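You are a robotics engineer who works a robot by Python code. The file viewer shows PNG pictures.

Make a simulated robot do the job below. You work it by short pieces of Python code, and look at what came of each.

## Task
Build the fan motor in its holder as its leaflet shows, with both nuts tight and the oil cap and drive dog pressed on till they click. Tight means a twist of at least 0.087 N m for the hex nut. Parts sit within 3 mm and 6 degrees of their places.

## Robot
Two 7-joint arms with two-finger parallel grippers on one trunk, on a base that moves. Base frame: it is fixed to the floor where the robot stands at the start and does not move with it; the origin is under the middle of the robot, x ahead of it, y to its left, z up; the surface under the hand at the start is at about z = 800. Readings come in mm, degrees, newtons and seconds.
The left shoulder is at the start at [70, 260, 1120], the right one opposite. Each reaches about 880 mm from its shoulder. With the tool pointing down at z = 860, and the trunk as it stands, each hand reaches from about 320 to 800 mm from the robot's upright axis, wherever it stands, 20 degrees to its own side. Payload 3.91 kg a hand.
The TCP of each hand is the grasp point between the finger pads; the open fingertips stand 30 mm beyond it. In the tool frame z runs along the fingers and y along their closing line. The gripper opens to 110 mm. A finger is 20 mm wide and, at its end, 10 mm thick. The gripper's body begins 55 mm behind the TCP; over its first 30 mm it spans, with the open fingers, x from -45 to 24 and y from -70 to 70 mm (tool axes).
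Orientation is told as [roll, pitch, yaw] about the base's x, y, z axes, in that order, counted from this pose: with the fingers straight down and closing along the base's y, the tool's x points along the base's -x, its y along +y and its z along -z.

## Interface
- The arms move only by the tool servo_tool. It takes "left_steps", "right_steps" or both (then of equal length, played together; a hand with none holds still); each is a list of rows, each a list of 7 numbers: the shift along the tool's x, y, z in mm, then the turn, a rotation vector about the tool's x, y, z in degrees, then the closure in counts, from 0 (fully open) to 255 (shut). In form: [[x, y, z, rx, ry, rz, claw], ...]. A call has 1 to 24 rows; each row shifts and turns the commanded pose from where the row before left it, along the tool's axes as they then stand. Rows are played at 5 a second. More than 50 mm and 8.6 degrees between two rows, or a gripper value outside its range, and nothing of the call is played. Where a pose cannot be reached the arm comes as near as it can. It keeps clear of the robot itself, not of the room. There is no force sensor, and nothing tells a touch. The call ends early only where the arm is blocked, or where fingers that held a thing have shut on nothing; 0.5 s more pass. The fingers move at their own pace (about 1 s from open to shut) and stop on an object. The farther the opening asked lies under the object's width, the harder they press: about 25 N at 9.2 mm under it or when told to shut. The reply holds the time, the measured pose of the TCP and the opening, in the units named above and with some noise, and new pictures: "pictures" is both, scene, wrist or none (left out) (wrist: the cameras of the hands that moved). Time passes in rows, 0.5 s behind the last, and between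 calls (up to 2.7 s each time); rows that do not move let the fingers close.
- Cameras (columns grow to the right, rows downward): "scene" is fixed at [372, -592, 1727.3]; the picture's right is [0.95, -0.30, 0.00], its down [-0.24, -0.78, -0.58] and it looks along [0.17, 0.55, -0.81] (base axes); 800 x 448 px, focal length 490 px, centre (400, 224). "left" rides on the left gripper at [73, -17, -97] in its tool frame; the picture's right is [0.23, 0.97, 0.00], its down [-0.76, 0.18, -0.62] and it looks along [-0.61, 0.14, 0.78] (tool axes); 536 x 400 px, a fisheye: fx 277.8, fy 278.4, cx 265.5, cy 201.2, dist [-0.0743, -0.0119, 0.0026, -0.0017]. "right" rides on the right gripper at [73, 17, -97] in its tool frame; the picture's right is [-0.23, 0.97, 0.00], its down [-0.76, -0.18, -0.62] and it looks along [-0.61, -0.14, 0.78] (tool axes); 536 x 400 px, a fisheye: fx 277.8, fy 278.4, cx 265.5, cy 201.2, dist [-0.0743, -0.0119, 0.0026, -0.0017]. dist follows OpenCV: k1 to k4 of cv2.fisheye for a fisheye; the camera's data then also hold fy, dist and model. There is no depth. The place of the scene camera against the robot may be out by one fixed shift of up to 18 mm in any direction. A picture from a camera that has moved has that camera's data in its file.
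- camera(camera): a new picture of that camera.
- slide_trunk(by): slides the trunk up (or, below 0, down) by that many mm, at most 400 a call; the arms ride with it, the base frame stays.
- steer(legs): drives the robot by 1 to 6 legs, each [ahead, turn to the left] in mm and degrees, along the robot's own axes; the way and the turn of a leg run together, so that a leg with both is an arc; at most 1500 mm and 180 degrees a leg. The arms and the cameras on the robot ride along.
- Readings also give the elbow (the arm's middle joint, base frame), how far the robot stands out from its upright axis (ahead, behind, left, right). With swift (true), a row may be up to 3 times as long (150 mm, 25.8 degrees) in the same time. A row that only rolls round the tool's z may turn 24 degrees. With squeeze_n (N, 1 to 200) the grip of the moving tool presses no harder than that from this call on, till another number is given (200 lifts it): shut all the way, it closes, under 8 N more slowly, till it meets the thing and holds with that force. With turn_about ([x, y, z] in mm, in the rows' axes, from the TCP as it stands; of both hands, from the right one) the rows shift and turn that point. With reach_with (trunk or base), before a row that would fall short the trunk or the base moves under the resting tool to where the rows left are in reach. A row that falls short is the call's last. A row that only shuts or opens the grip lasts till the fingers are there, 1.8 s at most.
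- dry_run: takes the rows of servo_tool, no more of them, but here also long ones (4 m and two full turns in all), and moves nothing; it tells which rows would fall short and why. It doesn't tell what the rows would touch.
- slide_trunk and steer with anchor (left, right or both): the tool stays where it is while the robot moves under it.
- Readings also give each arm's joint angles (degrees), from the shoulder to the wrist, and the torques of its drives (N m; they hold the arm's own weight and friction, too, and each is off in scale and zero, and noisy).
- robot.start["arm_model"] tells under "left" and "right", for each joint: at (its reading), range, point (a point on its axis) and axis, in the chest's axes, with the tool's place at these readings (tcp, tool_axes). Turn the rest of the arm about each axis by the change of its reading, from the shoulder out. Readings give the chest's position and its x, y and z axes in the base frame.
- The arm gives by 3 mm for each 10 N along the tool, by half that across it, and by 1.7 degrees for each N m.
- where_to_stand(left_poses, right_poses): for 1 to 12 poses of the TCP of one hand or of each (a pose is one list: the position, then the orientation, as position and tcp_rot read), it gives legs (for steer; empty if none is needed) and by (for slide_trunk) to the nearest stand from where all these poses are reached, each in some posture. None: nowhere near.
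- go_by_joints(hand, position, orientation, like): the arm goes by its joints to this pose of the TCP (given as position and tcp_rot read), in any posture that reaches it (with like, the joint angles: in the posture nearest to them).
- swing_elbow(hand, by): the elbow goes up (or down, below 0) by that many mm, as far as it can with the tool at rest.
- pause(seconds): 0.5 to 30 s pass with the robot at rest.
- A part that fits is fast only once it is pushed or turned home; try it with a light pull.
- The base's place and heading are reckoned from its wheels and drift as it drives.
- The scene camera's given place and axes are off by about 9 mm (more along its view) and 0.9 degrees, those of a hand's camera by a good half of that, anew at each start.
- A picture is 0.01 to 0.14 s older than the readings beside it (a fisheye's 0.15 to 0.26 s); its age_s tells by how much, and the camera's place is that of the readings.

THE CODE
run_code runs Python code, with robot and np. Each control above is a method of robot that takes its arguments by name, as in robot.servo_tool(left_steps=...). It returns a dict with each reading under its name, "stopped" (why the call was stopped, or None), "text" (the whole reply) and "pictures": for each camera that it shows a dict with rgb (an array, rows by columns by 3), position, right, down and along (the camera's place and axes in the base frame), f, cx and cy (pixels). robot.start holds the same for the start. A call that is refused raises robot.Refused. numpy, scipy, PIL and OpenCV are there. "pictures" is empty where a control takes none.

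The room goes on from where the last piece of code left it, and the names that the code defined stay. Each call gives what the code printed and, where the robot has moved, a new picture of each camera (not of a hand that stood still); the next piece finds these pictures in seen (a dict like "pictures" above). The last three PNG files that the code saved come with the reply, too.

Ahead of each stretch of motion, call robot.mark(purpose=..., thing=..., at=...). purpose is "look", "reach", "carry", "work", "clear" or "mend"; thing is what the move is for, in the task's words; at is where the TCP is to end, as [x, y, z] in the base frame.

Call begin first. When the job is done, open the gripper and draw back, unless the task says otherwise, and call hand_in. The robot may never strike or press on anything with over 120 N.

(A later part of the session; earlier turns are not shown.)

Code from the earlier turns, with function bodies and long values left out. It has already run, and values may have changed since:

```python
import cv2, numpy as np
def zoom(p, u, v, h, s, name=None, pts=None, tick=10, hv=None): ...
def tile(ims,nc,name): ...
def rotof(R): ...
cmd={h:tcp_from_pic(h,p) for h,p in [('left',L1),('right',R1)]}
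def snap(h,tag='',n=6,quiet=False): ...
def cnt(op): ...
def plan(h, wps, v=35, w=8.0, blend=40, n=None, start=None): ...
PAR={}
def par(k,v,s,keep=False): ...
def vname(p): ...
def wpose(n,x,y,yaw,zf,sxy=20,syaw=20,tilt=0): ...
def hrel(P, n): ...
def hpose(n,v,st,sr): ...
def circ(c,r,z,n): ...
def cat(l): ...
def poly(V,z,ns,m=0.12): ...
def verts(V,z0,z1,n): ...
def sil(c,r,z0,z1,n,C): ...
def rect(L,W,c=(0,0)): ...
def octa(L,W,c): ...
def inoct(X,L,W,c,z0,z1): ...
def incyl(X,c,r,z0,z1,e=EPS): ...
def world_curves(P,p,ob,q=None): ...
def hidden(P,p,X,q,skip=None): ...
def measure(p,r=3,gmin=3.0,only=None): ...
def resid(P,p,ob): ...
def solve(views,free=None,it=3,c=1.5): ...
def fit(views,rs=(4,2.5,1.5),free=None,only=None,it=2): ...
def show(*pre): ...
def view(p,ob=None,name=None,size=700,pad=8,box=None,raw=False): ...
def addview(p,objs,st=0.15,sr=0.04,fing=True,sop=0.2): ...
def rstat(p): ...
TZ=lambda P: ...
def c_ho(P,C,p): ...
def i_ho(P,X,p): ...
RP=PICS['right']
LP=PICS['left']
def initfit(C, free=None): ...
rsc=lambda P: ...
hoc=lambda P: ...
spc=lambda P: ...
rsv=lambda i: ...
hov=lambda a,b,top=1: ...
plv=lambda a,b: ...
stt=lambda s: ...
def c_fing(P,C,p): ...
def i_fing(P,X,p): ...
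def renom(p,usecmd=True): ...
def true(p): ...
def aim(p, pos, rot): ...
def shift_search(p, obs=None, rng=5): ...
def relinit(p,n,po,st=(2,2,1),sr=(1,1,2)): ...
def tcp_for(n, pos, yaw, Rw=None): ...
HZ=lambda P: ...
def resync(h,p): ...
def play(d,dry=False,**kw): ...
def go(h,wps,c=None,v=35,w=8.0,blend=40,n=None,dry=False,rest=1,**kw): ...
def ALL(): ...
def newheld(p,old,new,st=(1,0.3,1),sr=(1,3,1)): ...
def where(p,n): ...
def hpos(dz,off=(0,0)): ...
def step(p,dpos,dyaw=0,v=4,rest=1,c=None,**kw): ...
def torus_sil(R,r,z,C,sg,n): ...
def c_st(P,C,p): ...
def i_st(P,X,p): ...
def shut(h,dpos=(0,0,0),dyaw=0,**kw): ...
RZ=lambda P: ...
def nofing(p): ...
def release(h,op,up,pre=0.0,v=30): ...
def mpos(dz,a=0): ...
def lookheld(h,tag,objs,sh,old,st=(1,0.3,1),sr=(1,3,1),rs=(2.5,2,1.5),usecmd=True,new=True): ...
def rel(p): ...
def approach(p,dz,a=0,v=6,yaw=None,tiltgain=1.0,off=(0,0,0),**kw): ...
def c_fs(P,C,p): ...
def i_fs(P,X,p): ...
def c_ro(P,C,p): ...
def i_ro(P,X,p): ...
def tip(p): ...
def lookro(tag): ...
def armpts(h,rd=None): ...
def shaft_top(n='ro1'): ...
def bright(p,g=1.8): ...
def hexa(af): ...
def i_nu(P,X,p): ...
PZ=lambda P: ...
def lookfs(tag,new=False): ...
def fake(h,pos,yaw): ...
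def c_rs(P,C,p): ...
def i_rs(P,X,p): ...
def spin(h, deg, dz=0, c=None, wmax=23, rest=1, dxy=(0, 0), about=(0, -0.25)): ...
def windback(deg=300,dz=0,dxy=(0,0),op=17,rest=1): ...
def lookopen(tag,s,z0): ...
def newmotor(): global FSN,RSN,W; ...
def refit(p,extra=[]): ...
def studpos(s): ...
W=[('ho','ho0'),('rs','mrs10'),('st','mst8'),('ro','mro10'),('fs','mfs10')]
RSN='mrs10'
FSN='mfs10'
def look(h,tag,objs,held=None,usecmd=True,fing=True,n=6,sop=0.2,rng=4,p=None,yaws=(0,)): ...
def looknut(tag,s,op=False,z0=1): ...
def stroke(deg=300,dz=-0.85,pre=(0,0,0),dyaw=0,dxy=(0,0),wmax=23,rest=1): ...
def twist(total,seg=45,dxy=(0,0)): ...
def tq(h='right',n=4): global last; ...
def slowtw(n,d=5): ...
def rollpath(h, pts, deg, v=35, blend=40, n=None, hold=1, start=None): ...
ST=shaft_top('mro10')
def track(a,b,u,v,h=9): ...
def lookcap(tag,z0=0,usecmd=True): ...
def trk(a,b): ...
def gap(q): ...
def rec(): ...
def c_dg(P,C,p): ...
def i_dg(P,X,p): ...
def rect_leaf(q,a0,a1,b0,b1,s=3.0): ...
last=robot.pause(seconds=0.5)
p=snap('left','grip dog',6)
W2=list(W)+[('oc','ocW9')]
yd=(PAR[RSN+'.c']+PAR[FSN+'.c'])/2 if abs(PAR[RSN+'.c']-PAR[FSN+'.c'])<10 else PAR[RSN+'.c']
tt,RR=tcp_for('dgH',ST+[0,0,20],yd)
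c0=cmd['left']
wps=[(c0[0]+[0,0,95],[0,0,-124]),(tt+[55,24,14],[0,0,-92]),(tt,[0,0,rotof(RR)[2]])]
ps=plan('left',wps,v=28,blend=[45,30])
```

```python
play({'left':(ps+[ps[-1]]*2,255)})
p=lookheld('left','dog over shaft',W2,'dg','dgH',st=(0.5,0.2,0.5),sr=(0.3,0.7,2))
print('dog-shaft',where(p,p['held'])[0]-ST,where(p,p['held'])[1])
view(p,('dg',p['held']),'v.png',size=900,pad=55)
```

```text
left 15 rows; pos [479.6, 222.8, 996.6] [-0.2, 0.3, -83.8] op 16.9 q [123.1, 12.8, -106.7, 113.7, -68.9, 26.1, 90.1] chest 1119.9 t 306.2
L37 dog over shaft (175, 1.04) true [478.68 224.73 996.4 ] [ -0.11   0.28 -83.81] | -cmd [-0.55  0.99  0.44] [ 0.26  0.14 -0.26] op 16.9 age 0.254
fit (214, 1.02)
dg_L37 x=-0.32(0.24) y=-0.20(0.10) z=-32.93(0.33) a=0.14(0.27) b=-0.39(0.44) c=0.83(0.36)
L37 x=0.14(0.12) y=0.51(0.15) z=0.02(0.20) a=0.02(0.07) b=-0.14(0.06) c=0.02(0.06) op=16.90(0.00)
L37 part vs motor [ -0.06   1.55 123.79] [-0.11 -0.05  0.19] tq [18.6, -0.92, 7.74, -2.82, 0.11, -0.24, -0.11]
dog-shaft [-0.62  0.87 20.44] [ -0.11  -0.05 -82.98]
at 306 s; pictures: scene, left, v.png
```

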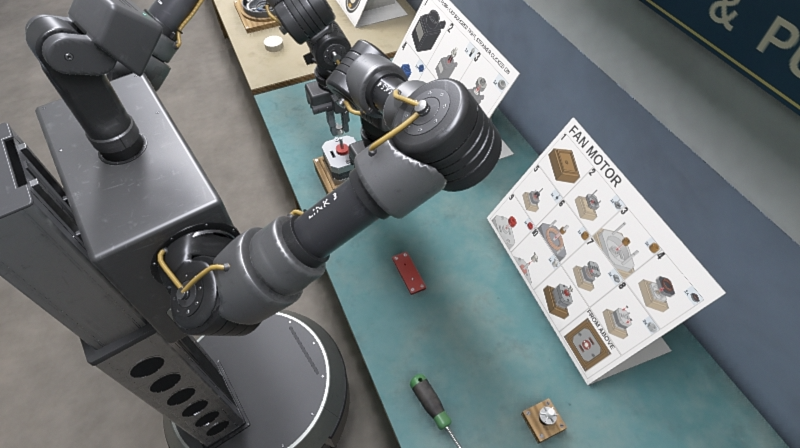

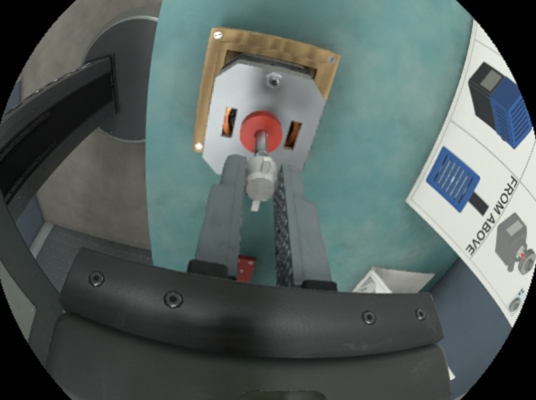

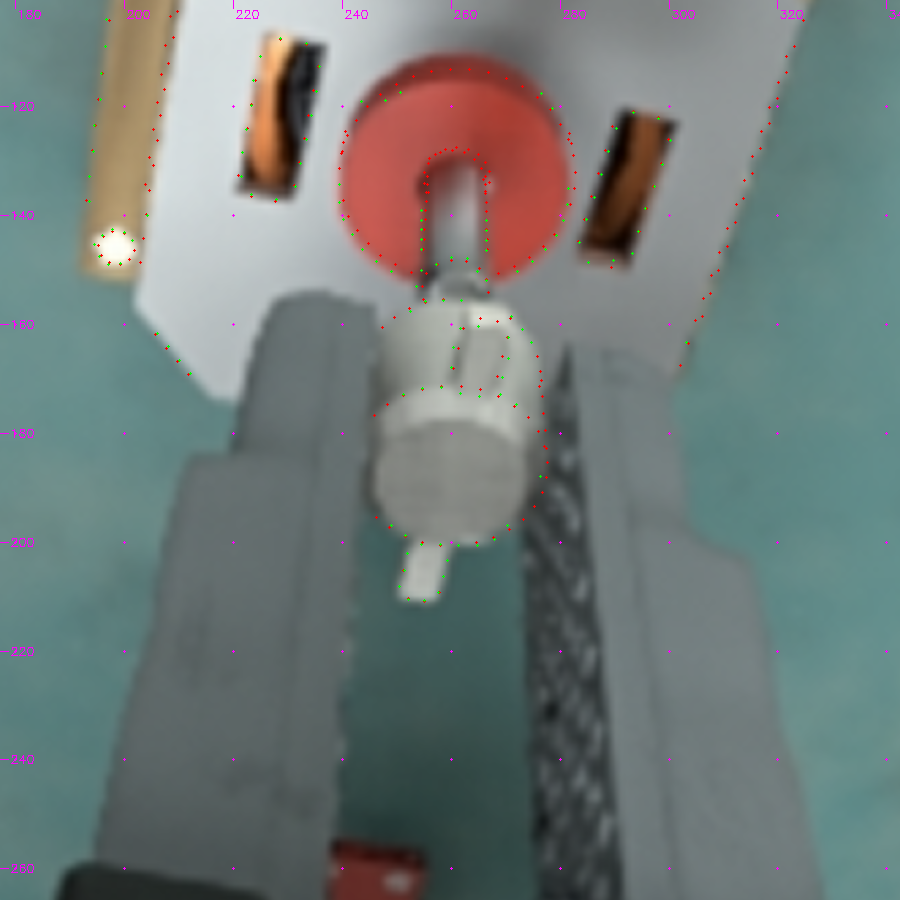

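```python
show('mrs10','mst8','mro10','mfs10','RO','FS')
rstat(p); rstat(RP[87])
```

```text
mrs10 x=478.42(0.22) y=223.63(0.23) c=-83.18(0.26)
mst8 x=478.23(0.00) y=225.04(0.00) c=-83.44(0.00)
mro10 x=478.97(0.25) y=224.31(0.32) c=0.00(0.00)
mfs10 x=478.55(0.12) y=223.59(0.14) c=-83.50(0.15)
RO r=20.80(0.08) H=26.18(0.19) sr=3.74(0.02) top=85.33(0.15) low=50.00(2.00) rt=20.40(0.30) c=0.68(0.10)
FS L=92.19(0.06) W=79.95(0.05) c=13.05(0.03) H=19.83(0.10) br=11.90(0.02) bz=27.96(0.11) hr=4.13(0.02) sh=3.29(0.02)
L37 ('ho', 'ho0') top:28 -0.08/0.16 ver:10 0.38/0.52 rim:4 -0.25/0.25 out:5 -0.03/0.06 scr:28 -0.12/0.26
L37 ('rs', 'mrs10') stop:6 0.07/0.31
L37 ('ro', 'mro10') shaft:9 -0.41/0.41 tip:7 -0.45/0.61
L37 ('fs', 'mfs10') top:24 0.18/0.30 slot:32 -0.01/0.26 holes:4 0.04/0.23
L37 ('oc', 'ocW9') top:19 -0.67/1.00
L37 ('dg', 'dg_L37') top:16 -0.00/0.42 bot:7 -0.01/0.05 wing:15 -0.05/0.21
R87 ('ho', 'ho0') top:38 0.05/0.14 bot:15 0.16/0.16 ver:10 0.07/0.30 rim:2 0.01/0.02 out:6 0.16/0.19 scr:22 -0.04/0.41
R87 ('rs', 'mrs10') top:13 1.11/1.23 bot:3 1.02/1.02 stop:13 -0.22/1.00
R87 ('st', 'mst8') bot:12 -0.75/0.75
R87 ('ro', 'mro10') shaft:12 0.32/0.44 tip:6 -0.13/0.53
R87 ('fs', 'mfs10') top:37 0.09/0.23 bot:18 -0.21/0.21 slot:8 -0.12/0.29 holes:9 -0.48/1.15
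R87 ('oc', 'ocW9') top:25 0.14/0.14 hole:5 -0.29/0.29
at 306 s; pictures: none, as the robot has not moved
```

```python
newmotor(); print(W)
RON=dict(W)['ro']
wpose('ocF',478.7,224.5,0,lambda P:RZ(P)+P['fs1.z']+P['FS.H']+P['ocF.z'],sxy=1,syaw=0.001); par('ocF.z',-0.5,2)
W2=list(W)+[('oc','ocF')]
VV=[RP[87],RP[81],p]
for q in VV:
    q['objs']=W2+([('dg',q['held'])] if q is p else []); q['M']={}
fr=tuple(vname(q)+'.' for q in VV)+tuple(o[1]+'.' for o in W2[1:])
fit(VV,(2.5,2,1.5),free=lambda k:k.startswith(fr))
show(*[o[1] for o in W2[1:]],*[vname(q) for q in VV])
for q in VV: rstat(q)
ST2=shaft_top(RON); print(ST2,'dog-shaft',where(p,p['held'])[0]-ST2)
tile([view(q,('oc','ocF'),None,size=800,pad=28) for q in (RP[87],p)],2,'v.png')
```

```text
[('ho', 'ho0'), ('rs', 'mrs13'), ('st', 'mst13'), ('ro', 'mro13'), ('fs', 'mfs13')]
fit (749, 0.74)
mrs13 x=479.00(0.14) y=224.25(0.11) c=-83.97(0.17)
mst13 x=478.29(0.70) y=224.55(0.15) c=-84.47(0.51)
mro13 x=479.17(0.12) y=224.40(0.19) c=0.00(0.00)
mfs13 x=479.06(0.09) y=223.73(0.08) c=-83.94(0.10)
ocF x=479.22(0.10) y=223.90(0.10) c=-0.00(0.00) z=0.28(0.11)
R87 x=-0.33(0.12) y=-1.92(0.11) z=-0.33(0.11) a=0.12(0.06) b=-0.00(0.07) c=0.02(0.06) op=37.50(0.00)
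R81 x=-0.59(0.12) y=-1.51(0.11) z=-1.19(0.11) a=0.08(0.06) b=-0.09(0.07) c=-0.06(0.06) op=35.30(0.00)
L37 x=0.60(0.20) y=0.87(0.19) z=0.29(0.18) a=-0.04(0.07) b=-0.02(0.07) c=0.04(0.06) op=16.90(0.00)
R87 ('ho', 'ho0') top:38 0.01/0.14 bot:15 0.13/0.17 ver:10 0.00/0.22 rim:10 0.22/0.22 out:6 0.02/0.11 scr:22 -0.03/0.36
R87 ('rs', 'mrs13') bot:3 0.10/0.14 stop:14 -0.11/0.40
R87 ('ro', 'mro13') shaft:12 0.14/0.24 tip:7 -0.42/0.58
R87 ('fs', 'mfs13') top:38 -0.02/0.16 bot:14 -0.38/0.38 slot:8 0.09/0.23 holes:9 -0.52/1.13
R87 ('oc', 'ocF') top:27 0.32/0.32 hole:5 -0.18/0.18 bot:16 0.24/0.29
R81 ('ho', 'ho0') top:39 0.04/0.16 bot:15 -0.06/0.15 ver:10 0.27/0.35 rim:11 0.34/0.34 out:7 0.02/0.14 scr:24 0.03/0.24
R81 ('rs', 'mrs13') bot:4 0.95/0.95 stop:13 -0.53/0.58
R81 ('ro', 'mro13') shaft:11 0.03/0.22 tip:5 -0.36/0.57
R81 ('fs', 'mfs13') top:38 -0.02/0.16 bot:14 -0.25/0.25 slot:8 0.08/0.19 holes:8 -0.89/0.89
R81 ('oc', 'ocF') top:28 0.35/0.35 hole:5 -0.36/0.36 bot:16 0.39/0.39
L37 ('ho', 'ho0') top:28 -0.17/0.20 ver:10 0.42/0.42 rim:3 -0.29/0.29 out:8 -0.02/0.15 scr:29 -0.08/0.20
L37 ('rs', 'mrs13') stop:5 0.26/0.46
L37 ('ro', 'mro13') shaft:7 -0.25/0.25 tip:7 -0.40/0.40
L37 ('fs', 'mfs13') top:29 0.11/0.16 slot:31 0.03/0.20 holes:4 -0.37/0.37
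L37 ('oc', 'ocF') top:25 0.38/0.38 hole:2 -0.34/0.34 bot:14 0.55/0.55
L37 ('dg', 'dg_L37') top:16 -0.01/0.38 bot:6 0.02/0.06 wing:15 -0.05/0.21
[479.17 224.4  943.03] dog-shaft [-0.43  1.1  20.71]
at 306 s; pictures: v.png
```

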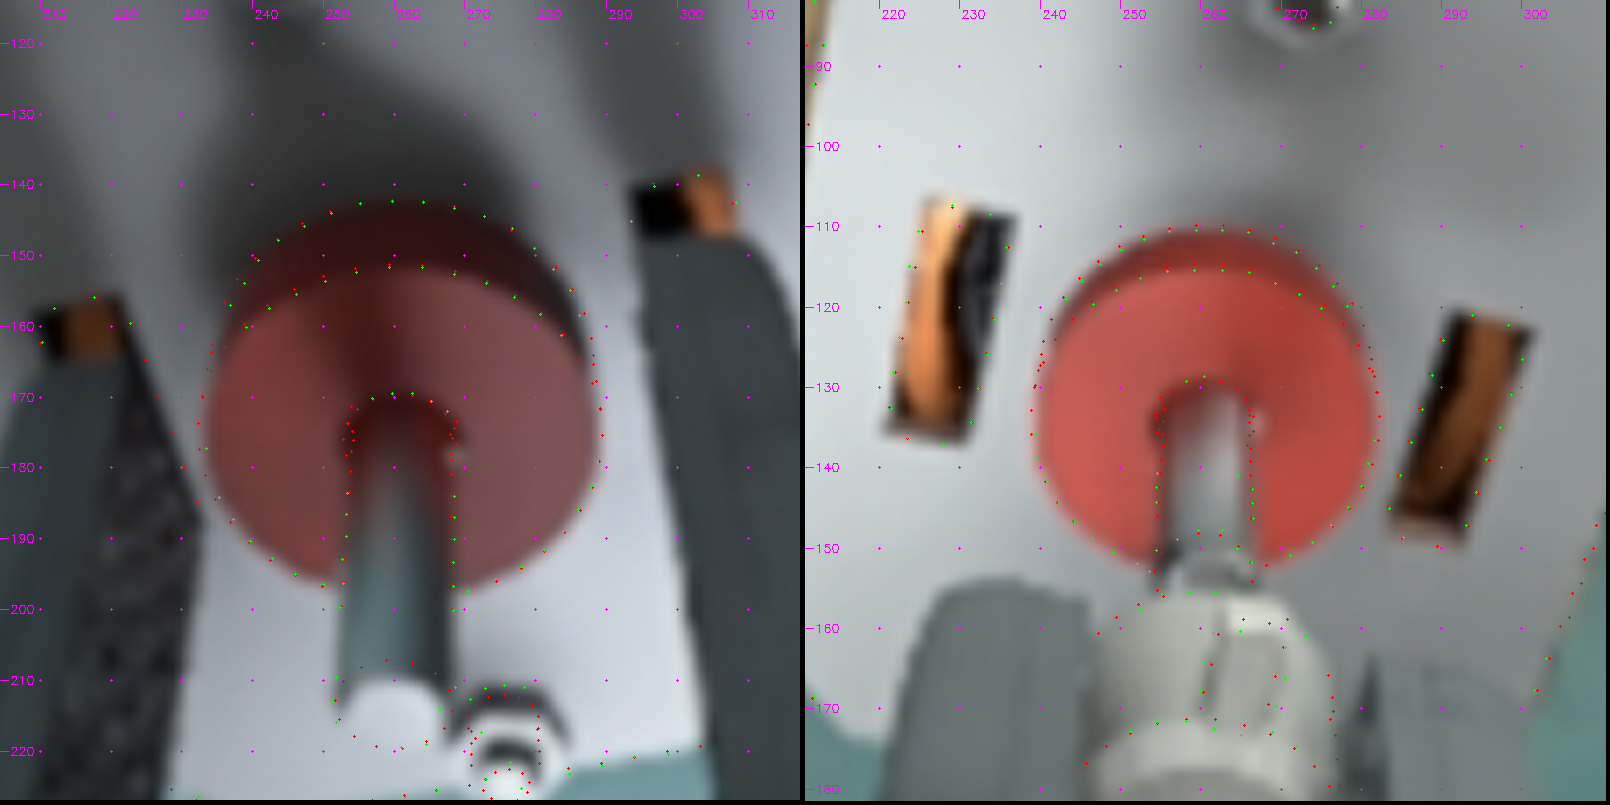

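```python
ST3=np.array([479.15,224.1,943.7])
step(p,(0.4,-1.4,-17.5),dyaw=-0.9,v=7,rest=2)
p=lookheld('left','dog near shaft',W2,'dg',p['held'],st=(0.3,0.1,0.3),sr=(0.3,0.5,1))
print('dog-shaft',where(p,p['held'])[0]-ST3,where(p,p['held'])[1])
view(p,('dg',p['held']),'v.png',size=900,pad=45)
```

```text
left 7 rows; pos [480.4, 223.4, 978.5] [-0.2, 0.3, -84.3] op 16.9 q [121.1, 12.4, -107.3, 114.2, -68.4, 23.7, 90.2] chest 1119.9 t 307.8
L38 dog near shaft (197, 0.87) true [479.14 223.54 979.22] [ -0.28   0.14 -84.33] | -cmd [-0.49  1.2   0.75] [0.11 0.3  0.12] op 16.9 age 0.222
fit (240, 0.92)
dg_L38 x=-0.34(0.16) y=-0.22(0.07) z=-32.95(0.22) a=0.19(0.24) b=-0.41(0.36) c=1.00(0.33)
L38 x=0.04(0.10) y=0.09(0.12) z=0.18(0.16) a=-0.13(0.06) b=0.05(0.05) c=0.01(0.06) op=16.90(0.00)
L38 part vs motor [ -0.29  -0.33 106.58] [-0.29  0.07  0.64] tq [18.82, -0.63, 7.92, -2.89, 0.05, -0.38, -0.14]
dog-shaft [-0.44 -0.18  2.56] [ -0.29   0.07 -83.33]
at 308 s; pictures: scene, left, v.png
```

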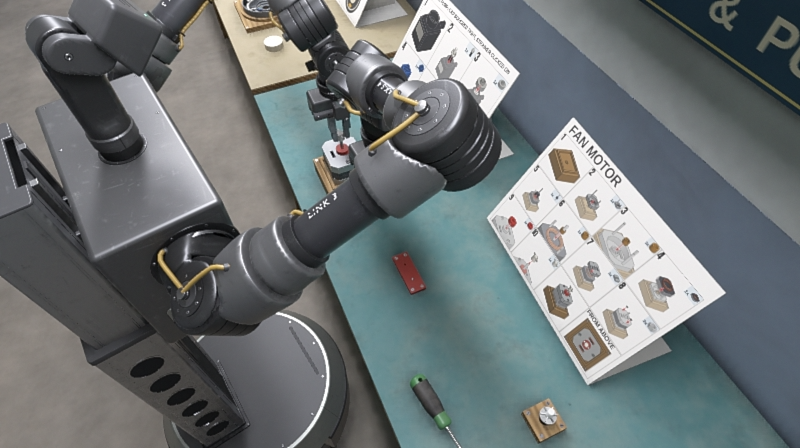

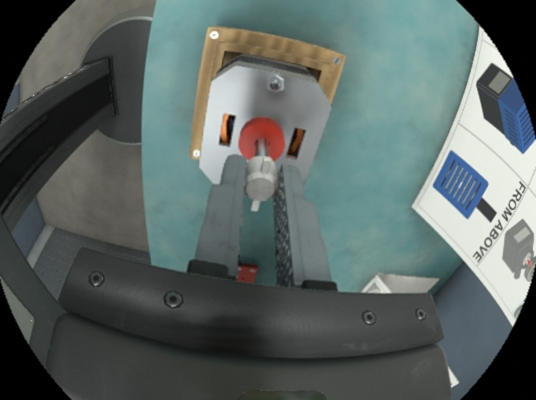

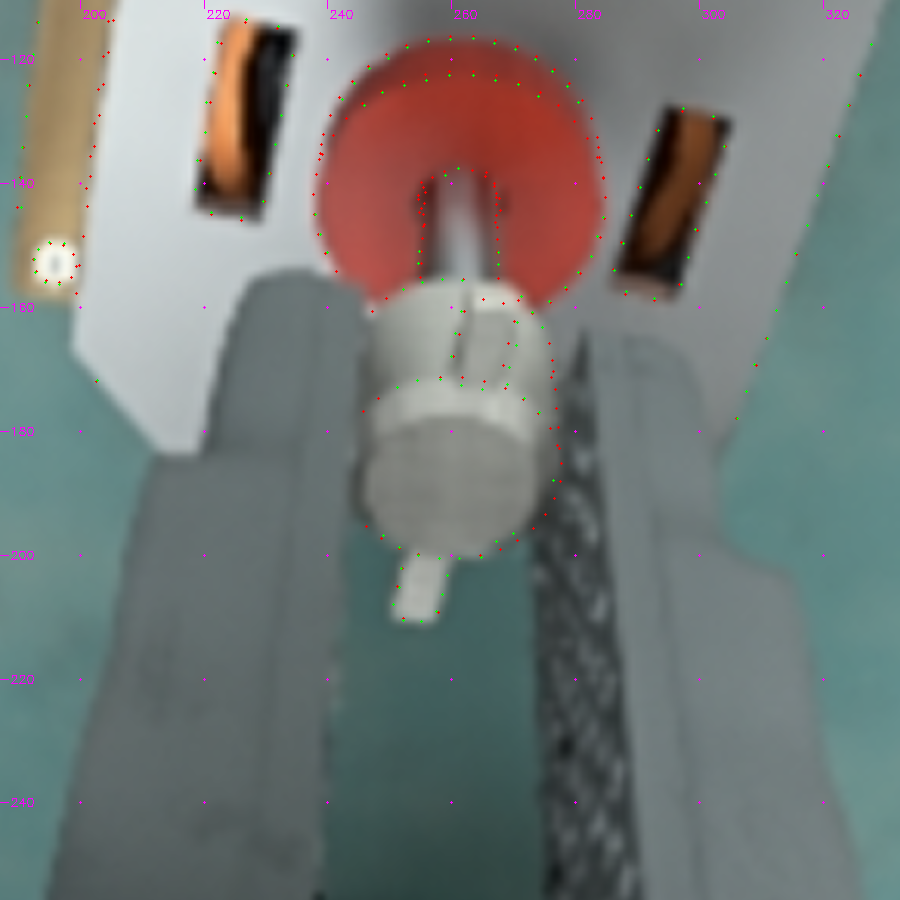

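```python
def lookdog(tag,usecmd=True,sz=0.5):
    global p
    p=lookheld('left',tag,W2,'dg',p['held'],st=(0.2,0.1,sz),sr=(0.3,1,1),usecmd=usecmd)
    print('>>> dog-shaft',where(p,p['held'])[0]-ST3,where(p,p['held'])[1],'true-cmd',true(p)[0]-p['cmd'][0]); return p
c0=cmd['left']
go('left',[(c0[0]+[0.4,0.1,-2],c0[1]),(c0[0]+[0.4,0.1,-7],c0[1])],v=2.5,blend=1,rest=2)
p=lookdog('dog started')
view(p,('dg',p['held']),'v.png',size=800,pad=45)
```

```text
left 7 rows; pos [479.7, 222.3, 970.9] [-0.2, 0.3, -84.3] op 16.9 q [120.3, 12.2, -107.6, 114.3, -68.2, 22.8, 90.4] chest 1119.9 t 309.3
L39 dog started (213, 0.8) true [479.35 223.48 971.91] [ -0.32   0.15 -84.33] | -cmd [-0.68  1.04  0.45] [0.12 0.33 0.11] op 16.9 age 0.224
fit (249, 0.86)
dg_L39 x=-0.37(0.16) y=-0.23(0.07) z=-32.98(0.26) a=0.24(0.24) b=-0.18(0.45) c=1.17(0.32)
L39 x=0.28(0.11) y=0.58(0.11) z=0.42(0.16) a=-0.11(0.06) b=0.09(0.06) c=-0.01(0.06) op=16.90(0.00)
L39 part vs motor [-0.09 -0.34 99.26] [-0.04  0.09  0.79] tq [19.09, -0.37, 8.43, -2.25, 0.17, -0.38, -0.09]
>>> dog-shaft [-0.23 -0.18 -4.77] [ -0.04   0.09 -83.18] true-cmd [-0.65  1.06  0.44]
at 309 s; pictures: scene, left, v.png
```

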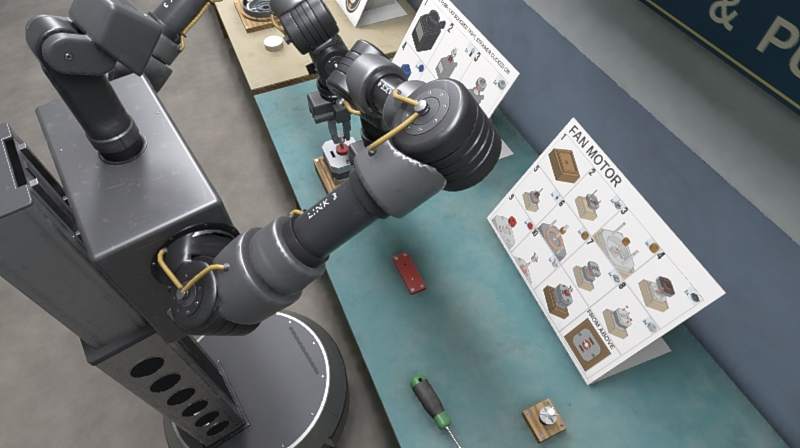

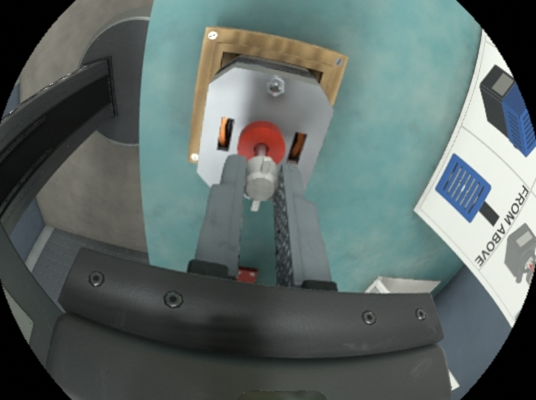

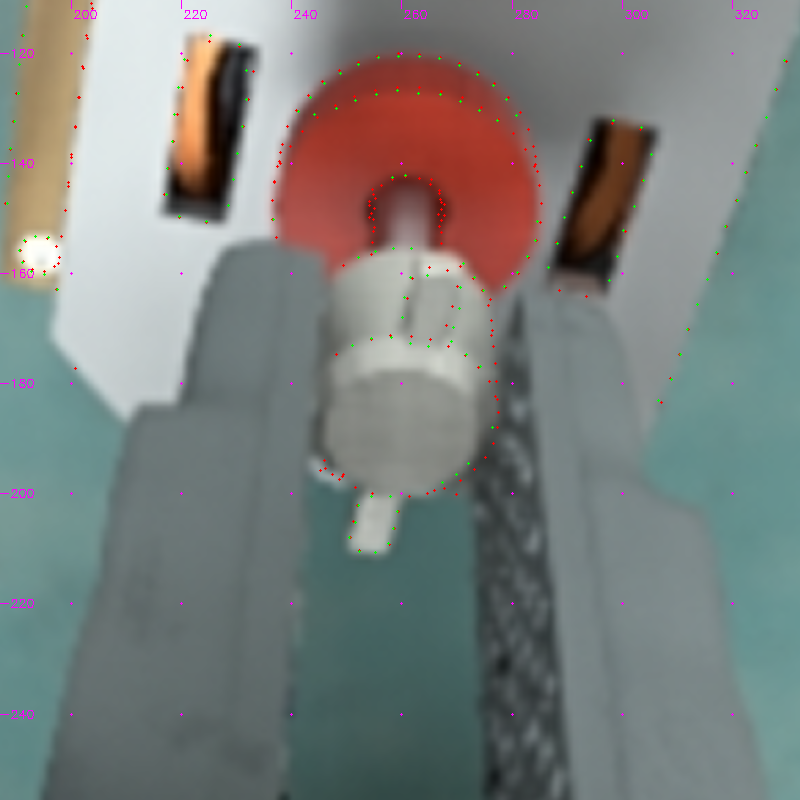

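```python
robot.mark(purpose='work',thing='drive dog',at=[479.4,223.5,964.5])
step(p,(0.1,0.1,-8),v=2.5,rest=2)
p=lookdog('dog lower',usecmd=False)
```

```text
left 8 rows; pos [479.9, 222.6, 966.1] [-0.1, 0.5, -84.3] op 16.9 q [119.7, 12.0, -107.8, 114.4, -68.2, 21.9, 90.6] chest 1120.9 t 311.0
L40 dog lower (212, 0.76) true [479.   223.72 967.36] [ -0.14   0.33 -84.33] | -cmd [-1.12  1.18  3.9 ] [0.31 0.18 0.12] op 16.9 age 0.226
fit (247, 0.83)
dg_L40 x=-0.42(0.16) y=-0.22(0.07) z=-33.01(0.26) a=0.26(0.25) b=0.26(0.46) c=1.23(0.33)
L40 x=0.35(0.10) y=-0.01(0.11) z=0.31(0.15) a=-0.14(0.06) b=0.05(0.06) c=-0.00(0.06) op=16.90(0.00)
L40 part vs motor [-0.36  0.05 94.68] [ 0.6  -0.05  0.87] tq [16.3, -2.01, 7.28, -1.42, 0.91, -0.22, -0.12]
>>> dog-shaft [-0.51  0.21 -9.35] [  0.6   -0.05 -83.1 ] true-cmd [-1.12  1.19  3.89]
at 311 s; pictures: scene, left
```

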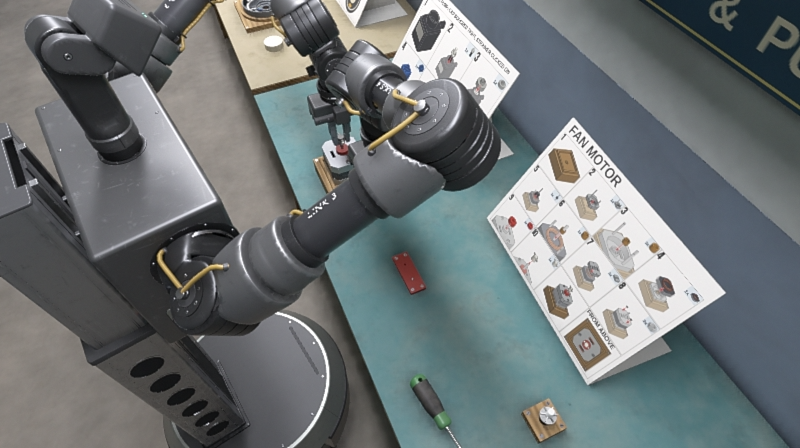

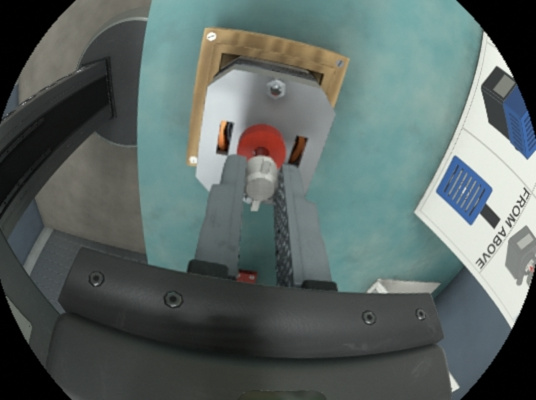

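```python
p40=p
def trl(q):
    print('   track',{nm:track(p40,q,u,v,6).tolist() for nm,(u,v) in dict(cap=(248,130),slotL=(224,150),slotR=(296,160),wing=(254,208),screw=(194,159)).items()})
for k in range(2):
    step(p,(0.1,0,-2.4),v=2.5,rest=2)
    p=lookdog('dog press%d'%k,usecmd=False,sz=1); trl(p)
```

```text
left 4 rows; pos [480.2, 222.7, 966.1] [-0.2, 0.4, -84.3] op 16.9 q [119.7, 12.1, -107.9, 114.2, -68.2, 22.0, 90.4] chest 1119.9 t 311.9
L41 dog press0 (211, 0.71) true [479.25 223.69 967.26] [ -0.19   0.28 -84.29] | -cmd [-0.98  1.15  6.19] [0.26 0.22 0.16] op 16.9 age 0.227
fit (247, 0.74)
dg_L41 x=-0.50(0.17) y=-0.20(0.07) z=-33.08(0.30) a=0.25(0.24) b=0.64(0.47) c=1.21(0.30)
L41 x=0.29(0.10) y=-0.13(0.10) z=0.21(0.15) a=-0.10(0.05) b=0.01(0.06) c=0.03(0.06) op=16.90(0.00)
L41 part vs motor [-0.12  0.07 94.49] [0.92 0.03 0.89] tq [15.37, -2.1, 6.36, -1.45, 0.81, -0.66, -0.09]
>>> dog-shaft [-0.27  0.22 -9.53] [  0.92   0.03 -83.08] true-cmd [-0.97  1.15  6.18]
   track {'cap': [-0.38, 0.0, 1.0], 'slotL': [-0.25, -0.12, 1.0], 'slotR': [-0.12, -0.12, 1.0], 'wing': [0.0, -0.12, 1.0], 'screw': [0.0, -0.12, 0.99]}
left 4 rows; pos [479.9, 221.7, 966.1] [0.2, 0.1, -84.6] op 17.0 q [119.5, 12.3, -107.8, 114.4, -68.0, 21.6, 90.0] chest 1119.9 t 312.8
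L42 dog press1 (213, 0.9) true [479.24 223.7  966.5 ] [  0.05   0.03 -84.73] | -cmd [-1.09  1.16  7.84] [ 0.03 -0.04 -0.28] op 17.0 age 0.228
fit (251, 0.9)
dg_L42 x=-0.54(0.17) y=-0.20(0.07) z=-32.78(0.29) a=0.23(0.24) b=1.79(0.41) c=1.19(0.29)
L42 x=0.47(0.10) y=0.88(0.10) z=0.44(0.15) a=-0.11(0.06) b=0.11(0.06) c=0.02(0.06) op=17.00(0.00)
L42 part vs motor [ 0.02 -0.01 94.04] [ 1.84 -0.1   0.44] tq [12.92, -2.49, 4.72, -1.07, 0.87, -0.59, -0.13]
>>> dog-shaft [-0.13  0.14 -9.99] [  1.84  -0.1  -83.53] true-cmd [-1.08  1.15  7.83]
   track {'cap': [-0.38, -0.25, 1.0], 'slotL': [-0.5, 0.38, 0.98], 'slotR': [-0.12, -0.38, 0.99], 'wing': [0.12, 0.25, 0.99], 'screw': [-0.12, -0.12, 0.98]}
at 313 s; pictures: scene
```

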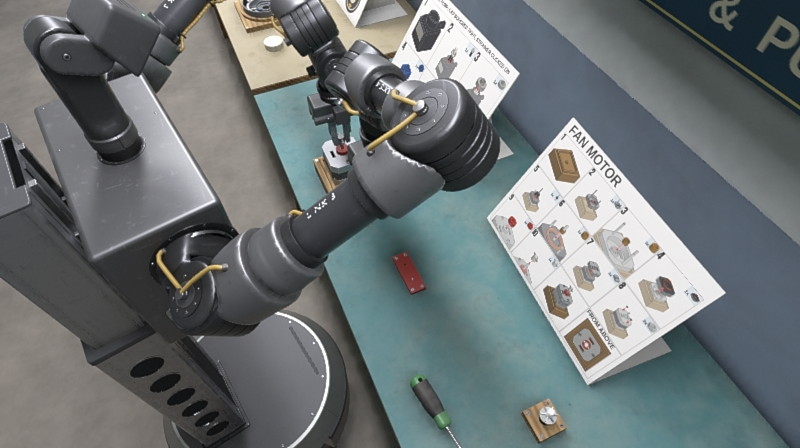

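```python
step(p,(0.1,-0.2,-3.0),v=2.5,rest=2)
p=lookdog('dog press2',usecmd=False,sz=1); trl(p)
tile([zoom(q,260,170,45,7,hv=55) for q in (LP[39],LP[40],LP[42],p)],2,'v.png')
```

```text
left 5 rows; pos [479.9, 221.1, 964.2] [0.3, 0.1, -84.6] op 17.0 q [119.2, 12.3, -107.9, 114.6, -67.9, 21.1, 90.2] chest 1119.9 t 313.9
L43 dog press2 (211, 0.8) true [479.14 223.39 964.15] [  0.17  -0.11 -84.73] | -cmd [-1.29  1.05  8.49] [-0.09 -0.17 -0.28] op 17.0 age 0.229
fit (249, 0.8)
dg_L43 x=-0.47(0.17) y=-0.15(0.07) z=-31.44(0.33) a=0.12(0.24) b=2.38(0.46) c=1.55(0.29)
L43 x=-0.01(0.10) y=0.87(0.10) z=-0.30(0.14) a=-0.15(0.05) b=0.08(0.06) c=-0.01(0.05) op=17.00(0.00)
L43 part vs motor [ 0.04 -0.45 93.03] [ 2.29 -0.08  0.8 ] tq [12.35, -3.51, 4.59, -0.3, 0.76, -0.39, -0.05]
>>> dog-shaft [ -0.11  -0.29 -11.  ] [  2.29  -0.08 -83.17] true-cmd [-1.29  1.06  8.48]
   track {'cap': [-1.0, 1.0, 0.99], 'slotL': [-0.88, 1.38, 0.98], 'slotR': [0.5, 0.5, 0.99], 'wing': [0.0, 2.88, 0.98], 'screw': [-1.0, 1.0, 0.96]}
at 314 s; pictures: scene, v.png
```

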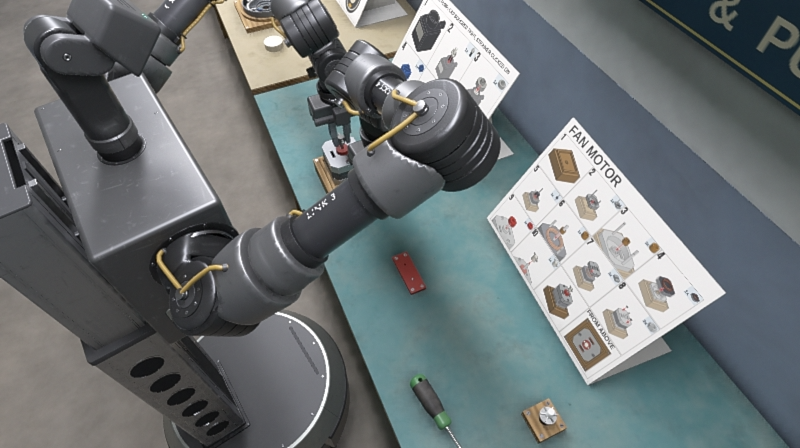

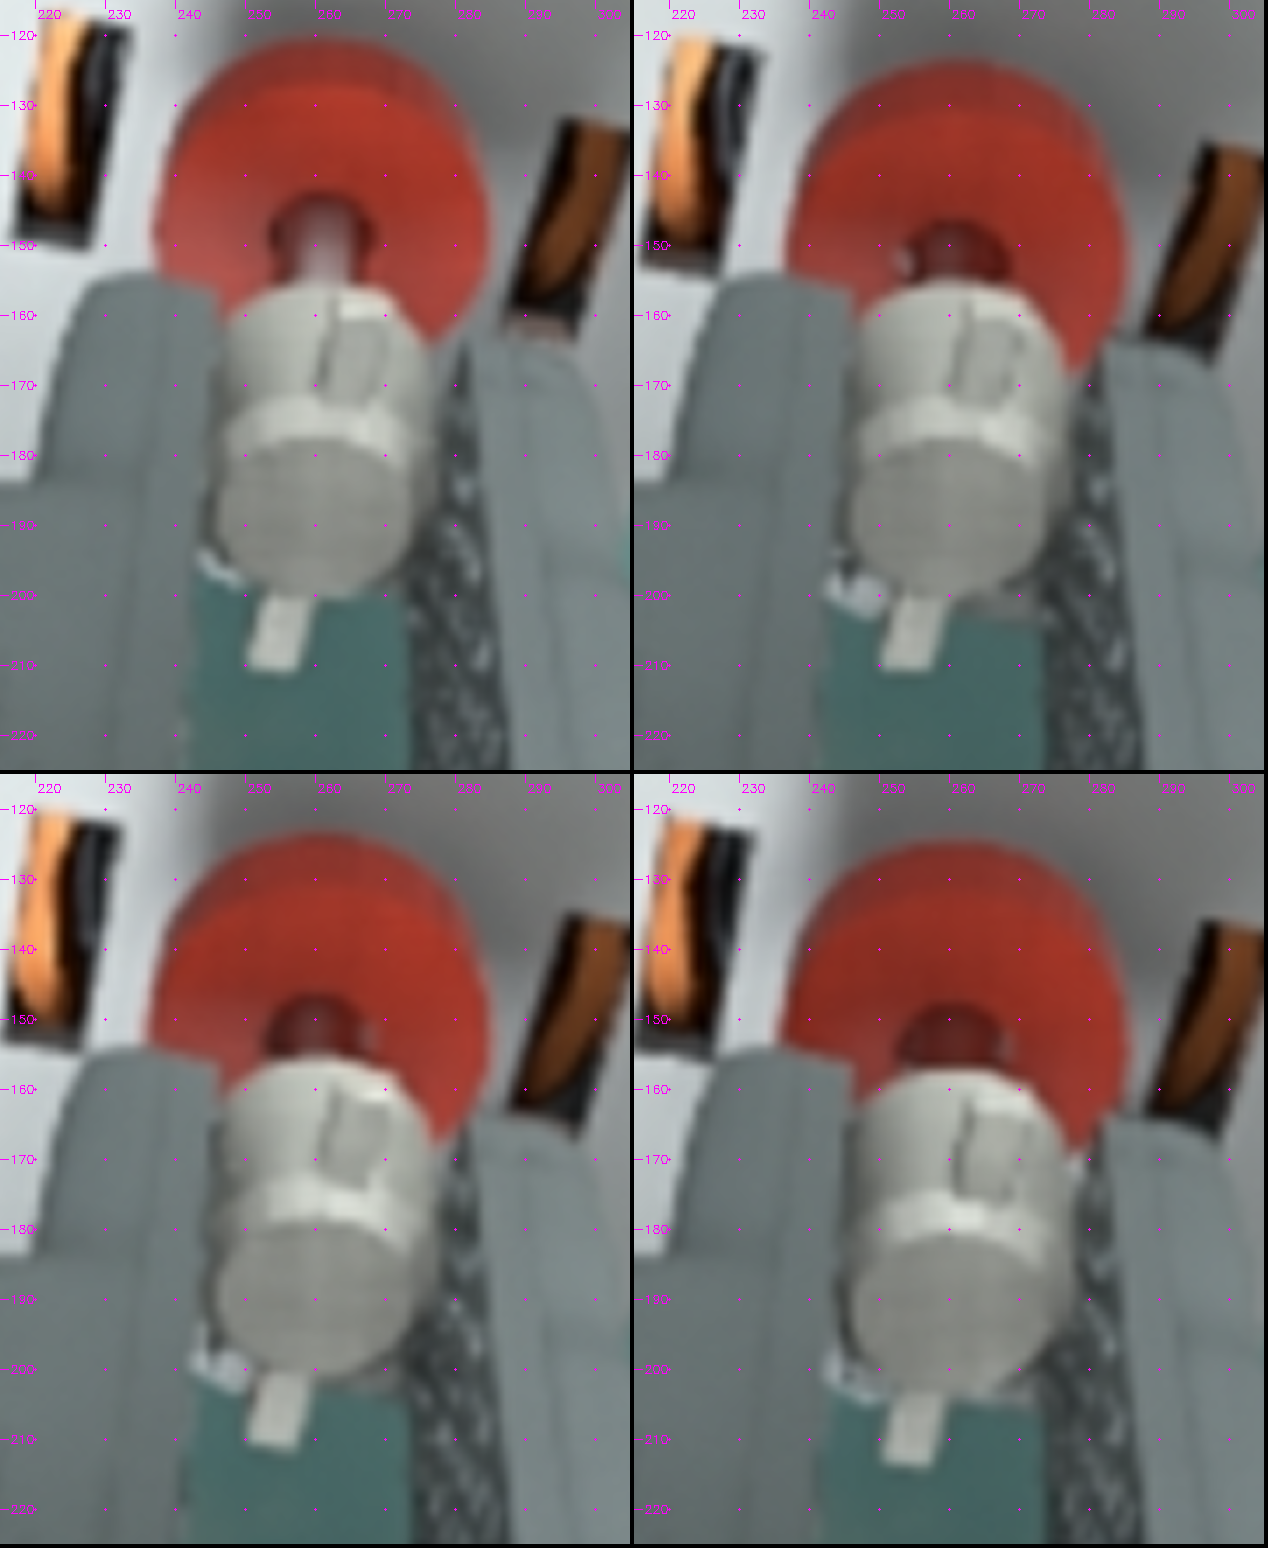

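```python
step(p,(-0.3,0.2,7.0),v=3,rest=2)
p=lookdog('dog eased',usecmd=False,sz=1.5); trl(p)
m=tq('left',3)
print('free',np.mean([LP[i]['rd']['left_joint torques'] for i in (37,38,39)],0))
view(p,('dg',p['held']),'v.png',size=800,pad=45)
```

```text
left 7 rows; pos [480.2, 221.2, 964.3] [-0.1, -0.1, -84.7] op 16.9 q [119.2, 12.4, -107.7, 114.7, -67.9, 21.3, 90.2] chest 1120.4 t 315.4
L44 dog eased (209, 0.85) true [479.38 223.44 963.74] [ -0.09  -0.15 -84.79] | -cmd [-0.74  0.9   1.08] [-0.15  0.07 -0.34] op 16.9 age 0.231
fit (247, 0.83)
dg_L44 x=-0.51(0.17) y=-0.11(0.07) z=-31.24(0.33) a=0.07(0.25) b=2.99(0.41) c=1.71(0.30)
L44 x=0.35(0.10) y=0.88(0.10) z=-0.45(0.15) a=-0.05(0.05) b=0.01(0.06) c=-0.02(0.06) op=16.90(0.00)
L44 part vs motor [ 0.18 -0.4  92.83] [2.83 0.28 0.88] tq [18.0, -0.83, 7.49, -2.03, 0.19, -0.33, -0.07]
>>> dog-shaft [  0.03  -0.25 -11.19] [  2.83   0.28 -83.09] true-cmd [-0.75  0.89  1.08]
   track {'cap': [-0.88, 1.0, 0.99], 'slotL': [-0.88, 1.38, 0.98], 'slotR': [0.62, 0.75, 0.99], 'wing': [0.12, 3.12, 0.98], 'screw': [-0.5, 1.0, 0.95]}
j7 [-0.07 -0.07 -0.07] mean [18.3  -1.12  7.66 -1.86  0.16 -0.32 -0.07 16.9 ]
free [18.84 -0.64  8.03 -2.65  0.11 -0.33 -0.11]
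at 317 s; pictures: scene, v.png
```

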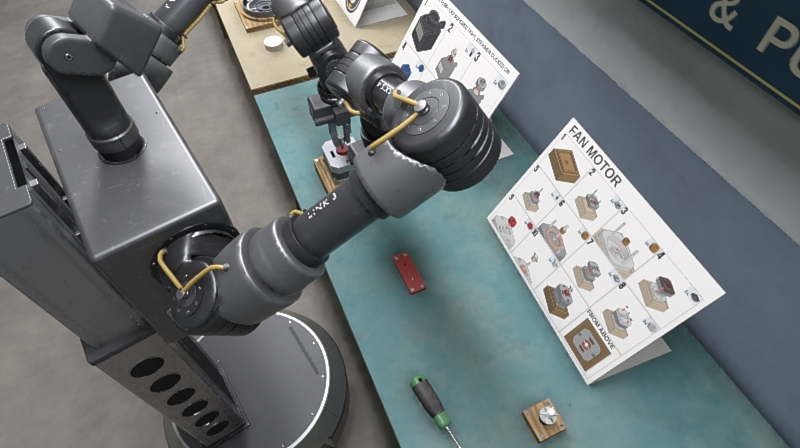

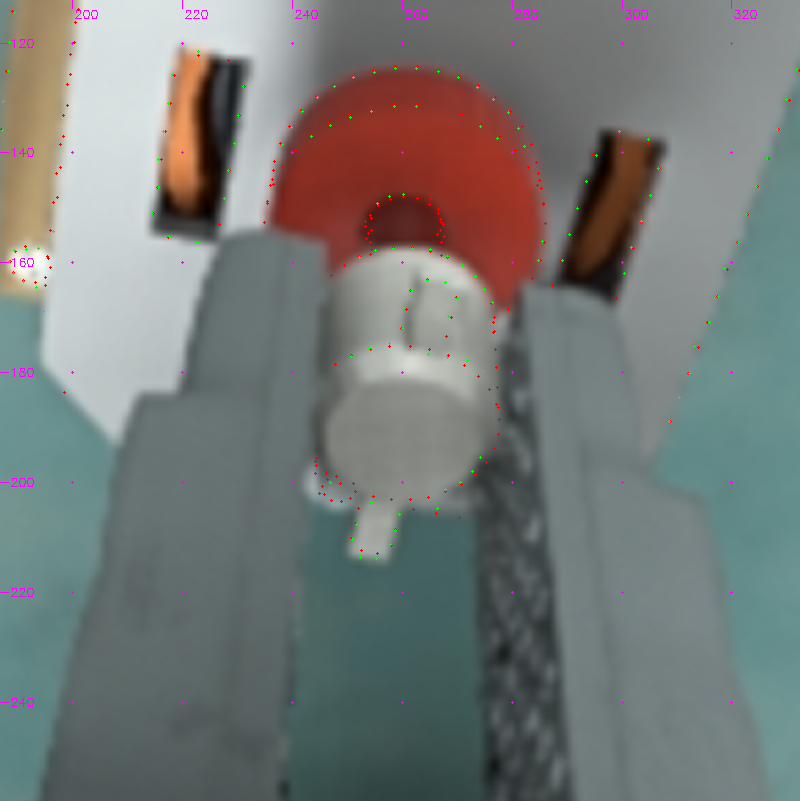

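```python
p44=p
step(p,(0,0,2.4),v=1.2,rest=2)
p=lookdog('dog pulled',usecmd=False,sz=1.0); trl(p)
m=tq('left',2)
print({nm:track(p44,p,u,v,6).tolist() for nm,(u,v) in dict(cap=(248,130),slotL=(224,150),slotR=(296,160),wing=(254,211),screw=(194,159),nut=(247,203)).items()})
tile([zoom(q,260,170,45,7,hv=55) for q in (p44,p)],2,'v.png')
```

```text
left 7 rows; pos [480.3, 221.2, 964.4] [-0.2, -0.1, -84.7] op 16.9 q [119.9, 12.1, -108.8, 114.7, -66.8, 21.7, 90.3] chest 1120.6 t 318.4
L45 dog pulled (211, 0.89) true [479.51 223.39 963.76] [ -0.2   -0.11 -84.77] | -cmd [-0.62  0.85 -1.3 ] [-0.13  0.19 -0.32] op 16.9 age 0.234
fit (248, 0.87)
dg_L45 x=-0.52(0.17) y=-0.10(0.07) z=-31.24(0.32) a=0.08(0.24) b=3.15(0.37) c=1.72(0.30)
L45 x=0.33(0.09) y=0.83(0.10) z=-0.54(0.15) a=-0.04(0.06) b=0.02(0.05) c=-0.00(0.06) op=16.90(0.00)
L45 part vs motor [ 0.26 -0.42 92.84] [3.01 0.39 0.91] tq [19.77, -0.27, 9.02, -2.87, 0.07, -0.38, -0.11]
>>> dog-shaft [  0.12  -0.27 -11.18] [  3.01   0.39 -83.06] true-cmd [-0.61  0.85 -1.3 ]
   track {'cap': [-0.88, 0.88, 0.99], 'slotL': [-0.88, 1.25, 0.98], 'slotR': [0.62, 0.62, 0.99], 'wing': [0.12, 3.12, 0.98], 'screw': [-0.5, 1.0, 0.96]}
j7 [-0.07 -0.05] mean [20.38 -0.38  8.85 -2.74  0.09 -0.36 -0.06 16.9 ]
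{'cap': [0.12, -0.12, 1.0], 'slotL': [0.0, -0.12, 1.0], 'slotR': [0.0, 0.0, 1.0], 'wing': [0.0, 0.0, 1.0], 'screw': [0.0, -0.12, 0.99], 'nut': [0.0, 0.0, 1.0]}
at 319 s; pictures: scene, v.png
```

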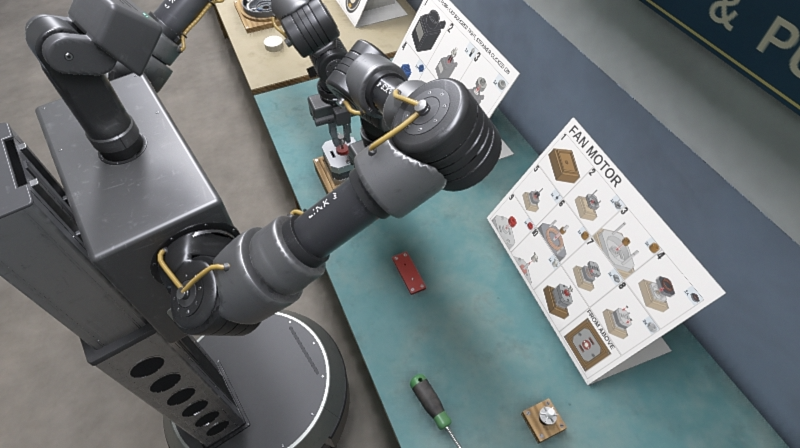

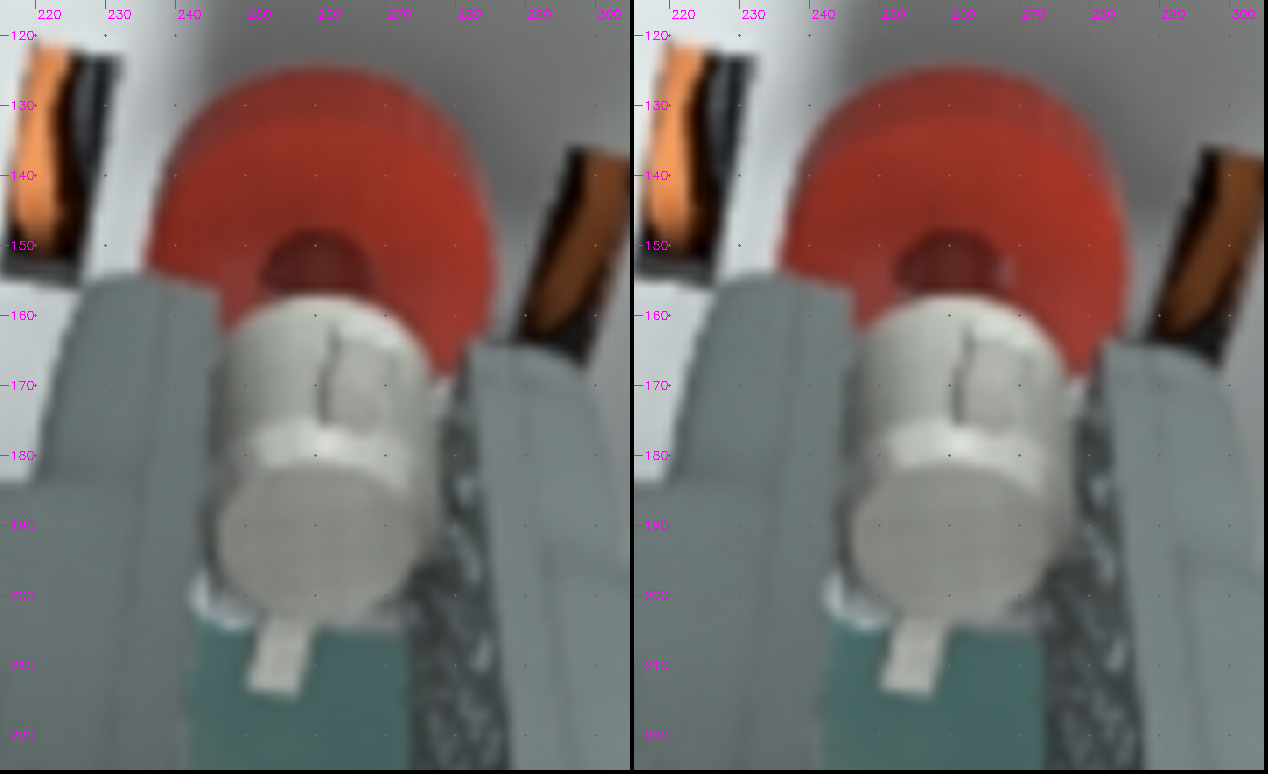

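```python
p45=p
play({'left':([cmd['left']],cnt(25))})
last=robot.pause(seconds=0.5)
ND=[0]
def lookdogw(tag,usecmd=True):
    ND[0]+=1; n='dgW%d'%ND[0]
    wpose(n,ST3[0],ST3[1],-83.5,lambda P,n=n:ST3[2]+P[n+'.z'],sxy=0.3,syaw=3,tilt=0); par(n+'.z',-11,2)
    p=look('left',tag,W2,held=('dg',n),fing=False,usecmd=usecmd)
    fit([p],(2,1.5),free=lambda k:k.startswith((n+'.',)),only=[n]); show(n)
    print('tcp-shaft',true(p)[0]-ST3,'tq',last['left_joint torques']); p['dog']=n; return p
p=lookdogw('dog released')
print({nm:track(p45,p,u,v,6).tolist() for nm,(u,v) in dict(cap=(248,130),slotL=(224,135),slotR=(300,142),wing=(254,211),screw=(194,159)).items()})
view(p,('dg',p['dog']),'v.png',size=800,pad=45)
```

```text
left 1 rows; pos [480.3, 221.6, 964.8] [-0.2, -0.1, -84.7] op 25.0 q [120.0, 12.1, -108.6, 114.7, -66.9, 21.8, 90.4] chest 1120.6 t 320.4
L46 dog released (217, 0.75) true [479.17 223.25 965.12] [ -0.21  -0.22 -84.78] | -cmd [-0.95  0.71  0.05] [-0.24  0.19 -0.33] op 25.0 age 0.234
fit (258, 0.84)
dgW1 x=478.92(0.10) y=224.57(0.23) c=-84.28(0.44) z=-10.56(0.37)
tcp-shaft [ 0.02 -0.85 21.42] tq [19.3, -1.27, 8.3, -1.9, 0.03, -0.29, -0.09]
{'cap': [-7.0, -8.0, 0.85], 'slotL': [0.75, -0.62, 0.97], 'slotR': [0.5, -1.12, 0.98], 'wing': [0.38, -3.25, 0.97], 'screw': [0.75, -1.0, 0.97]}
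at 321 s; pictures: scene, left, v.png
```

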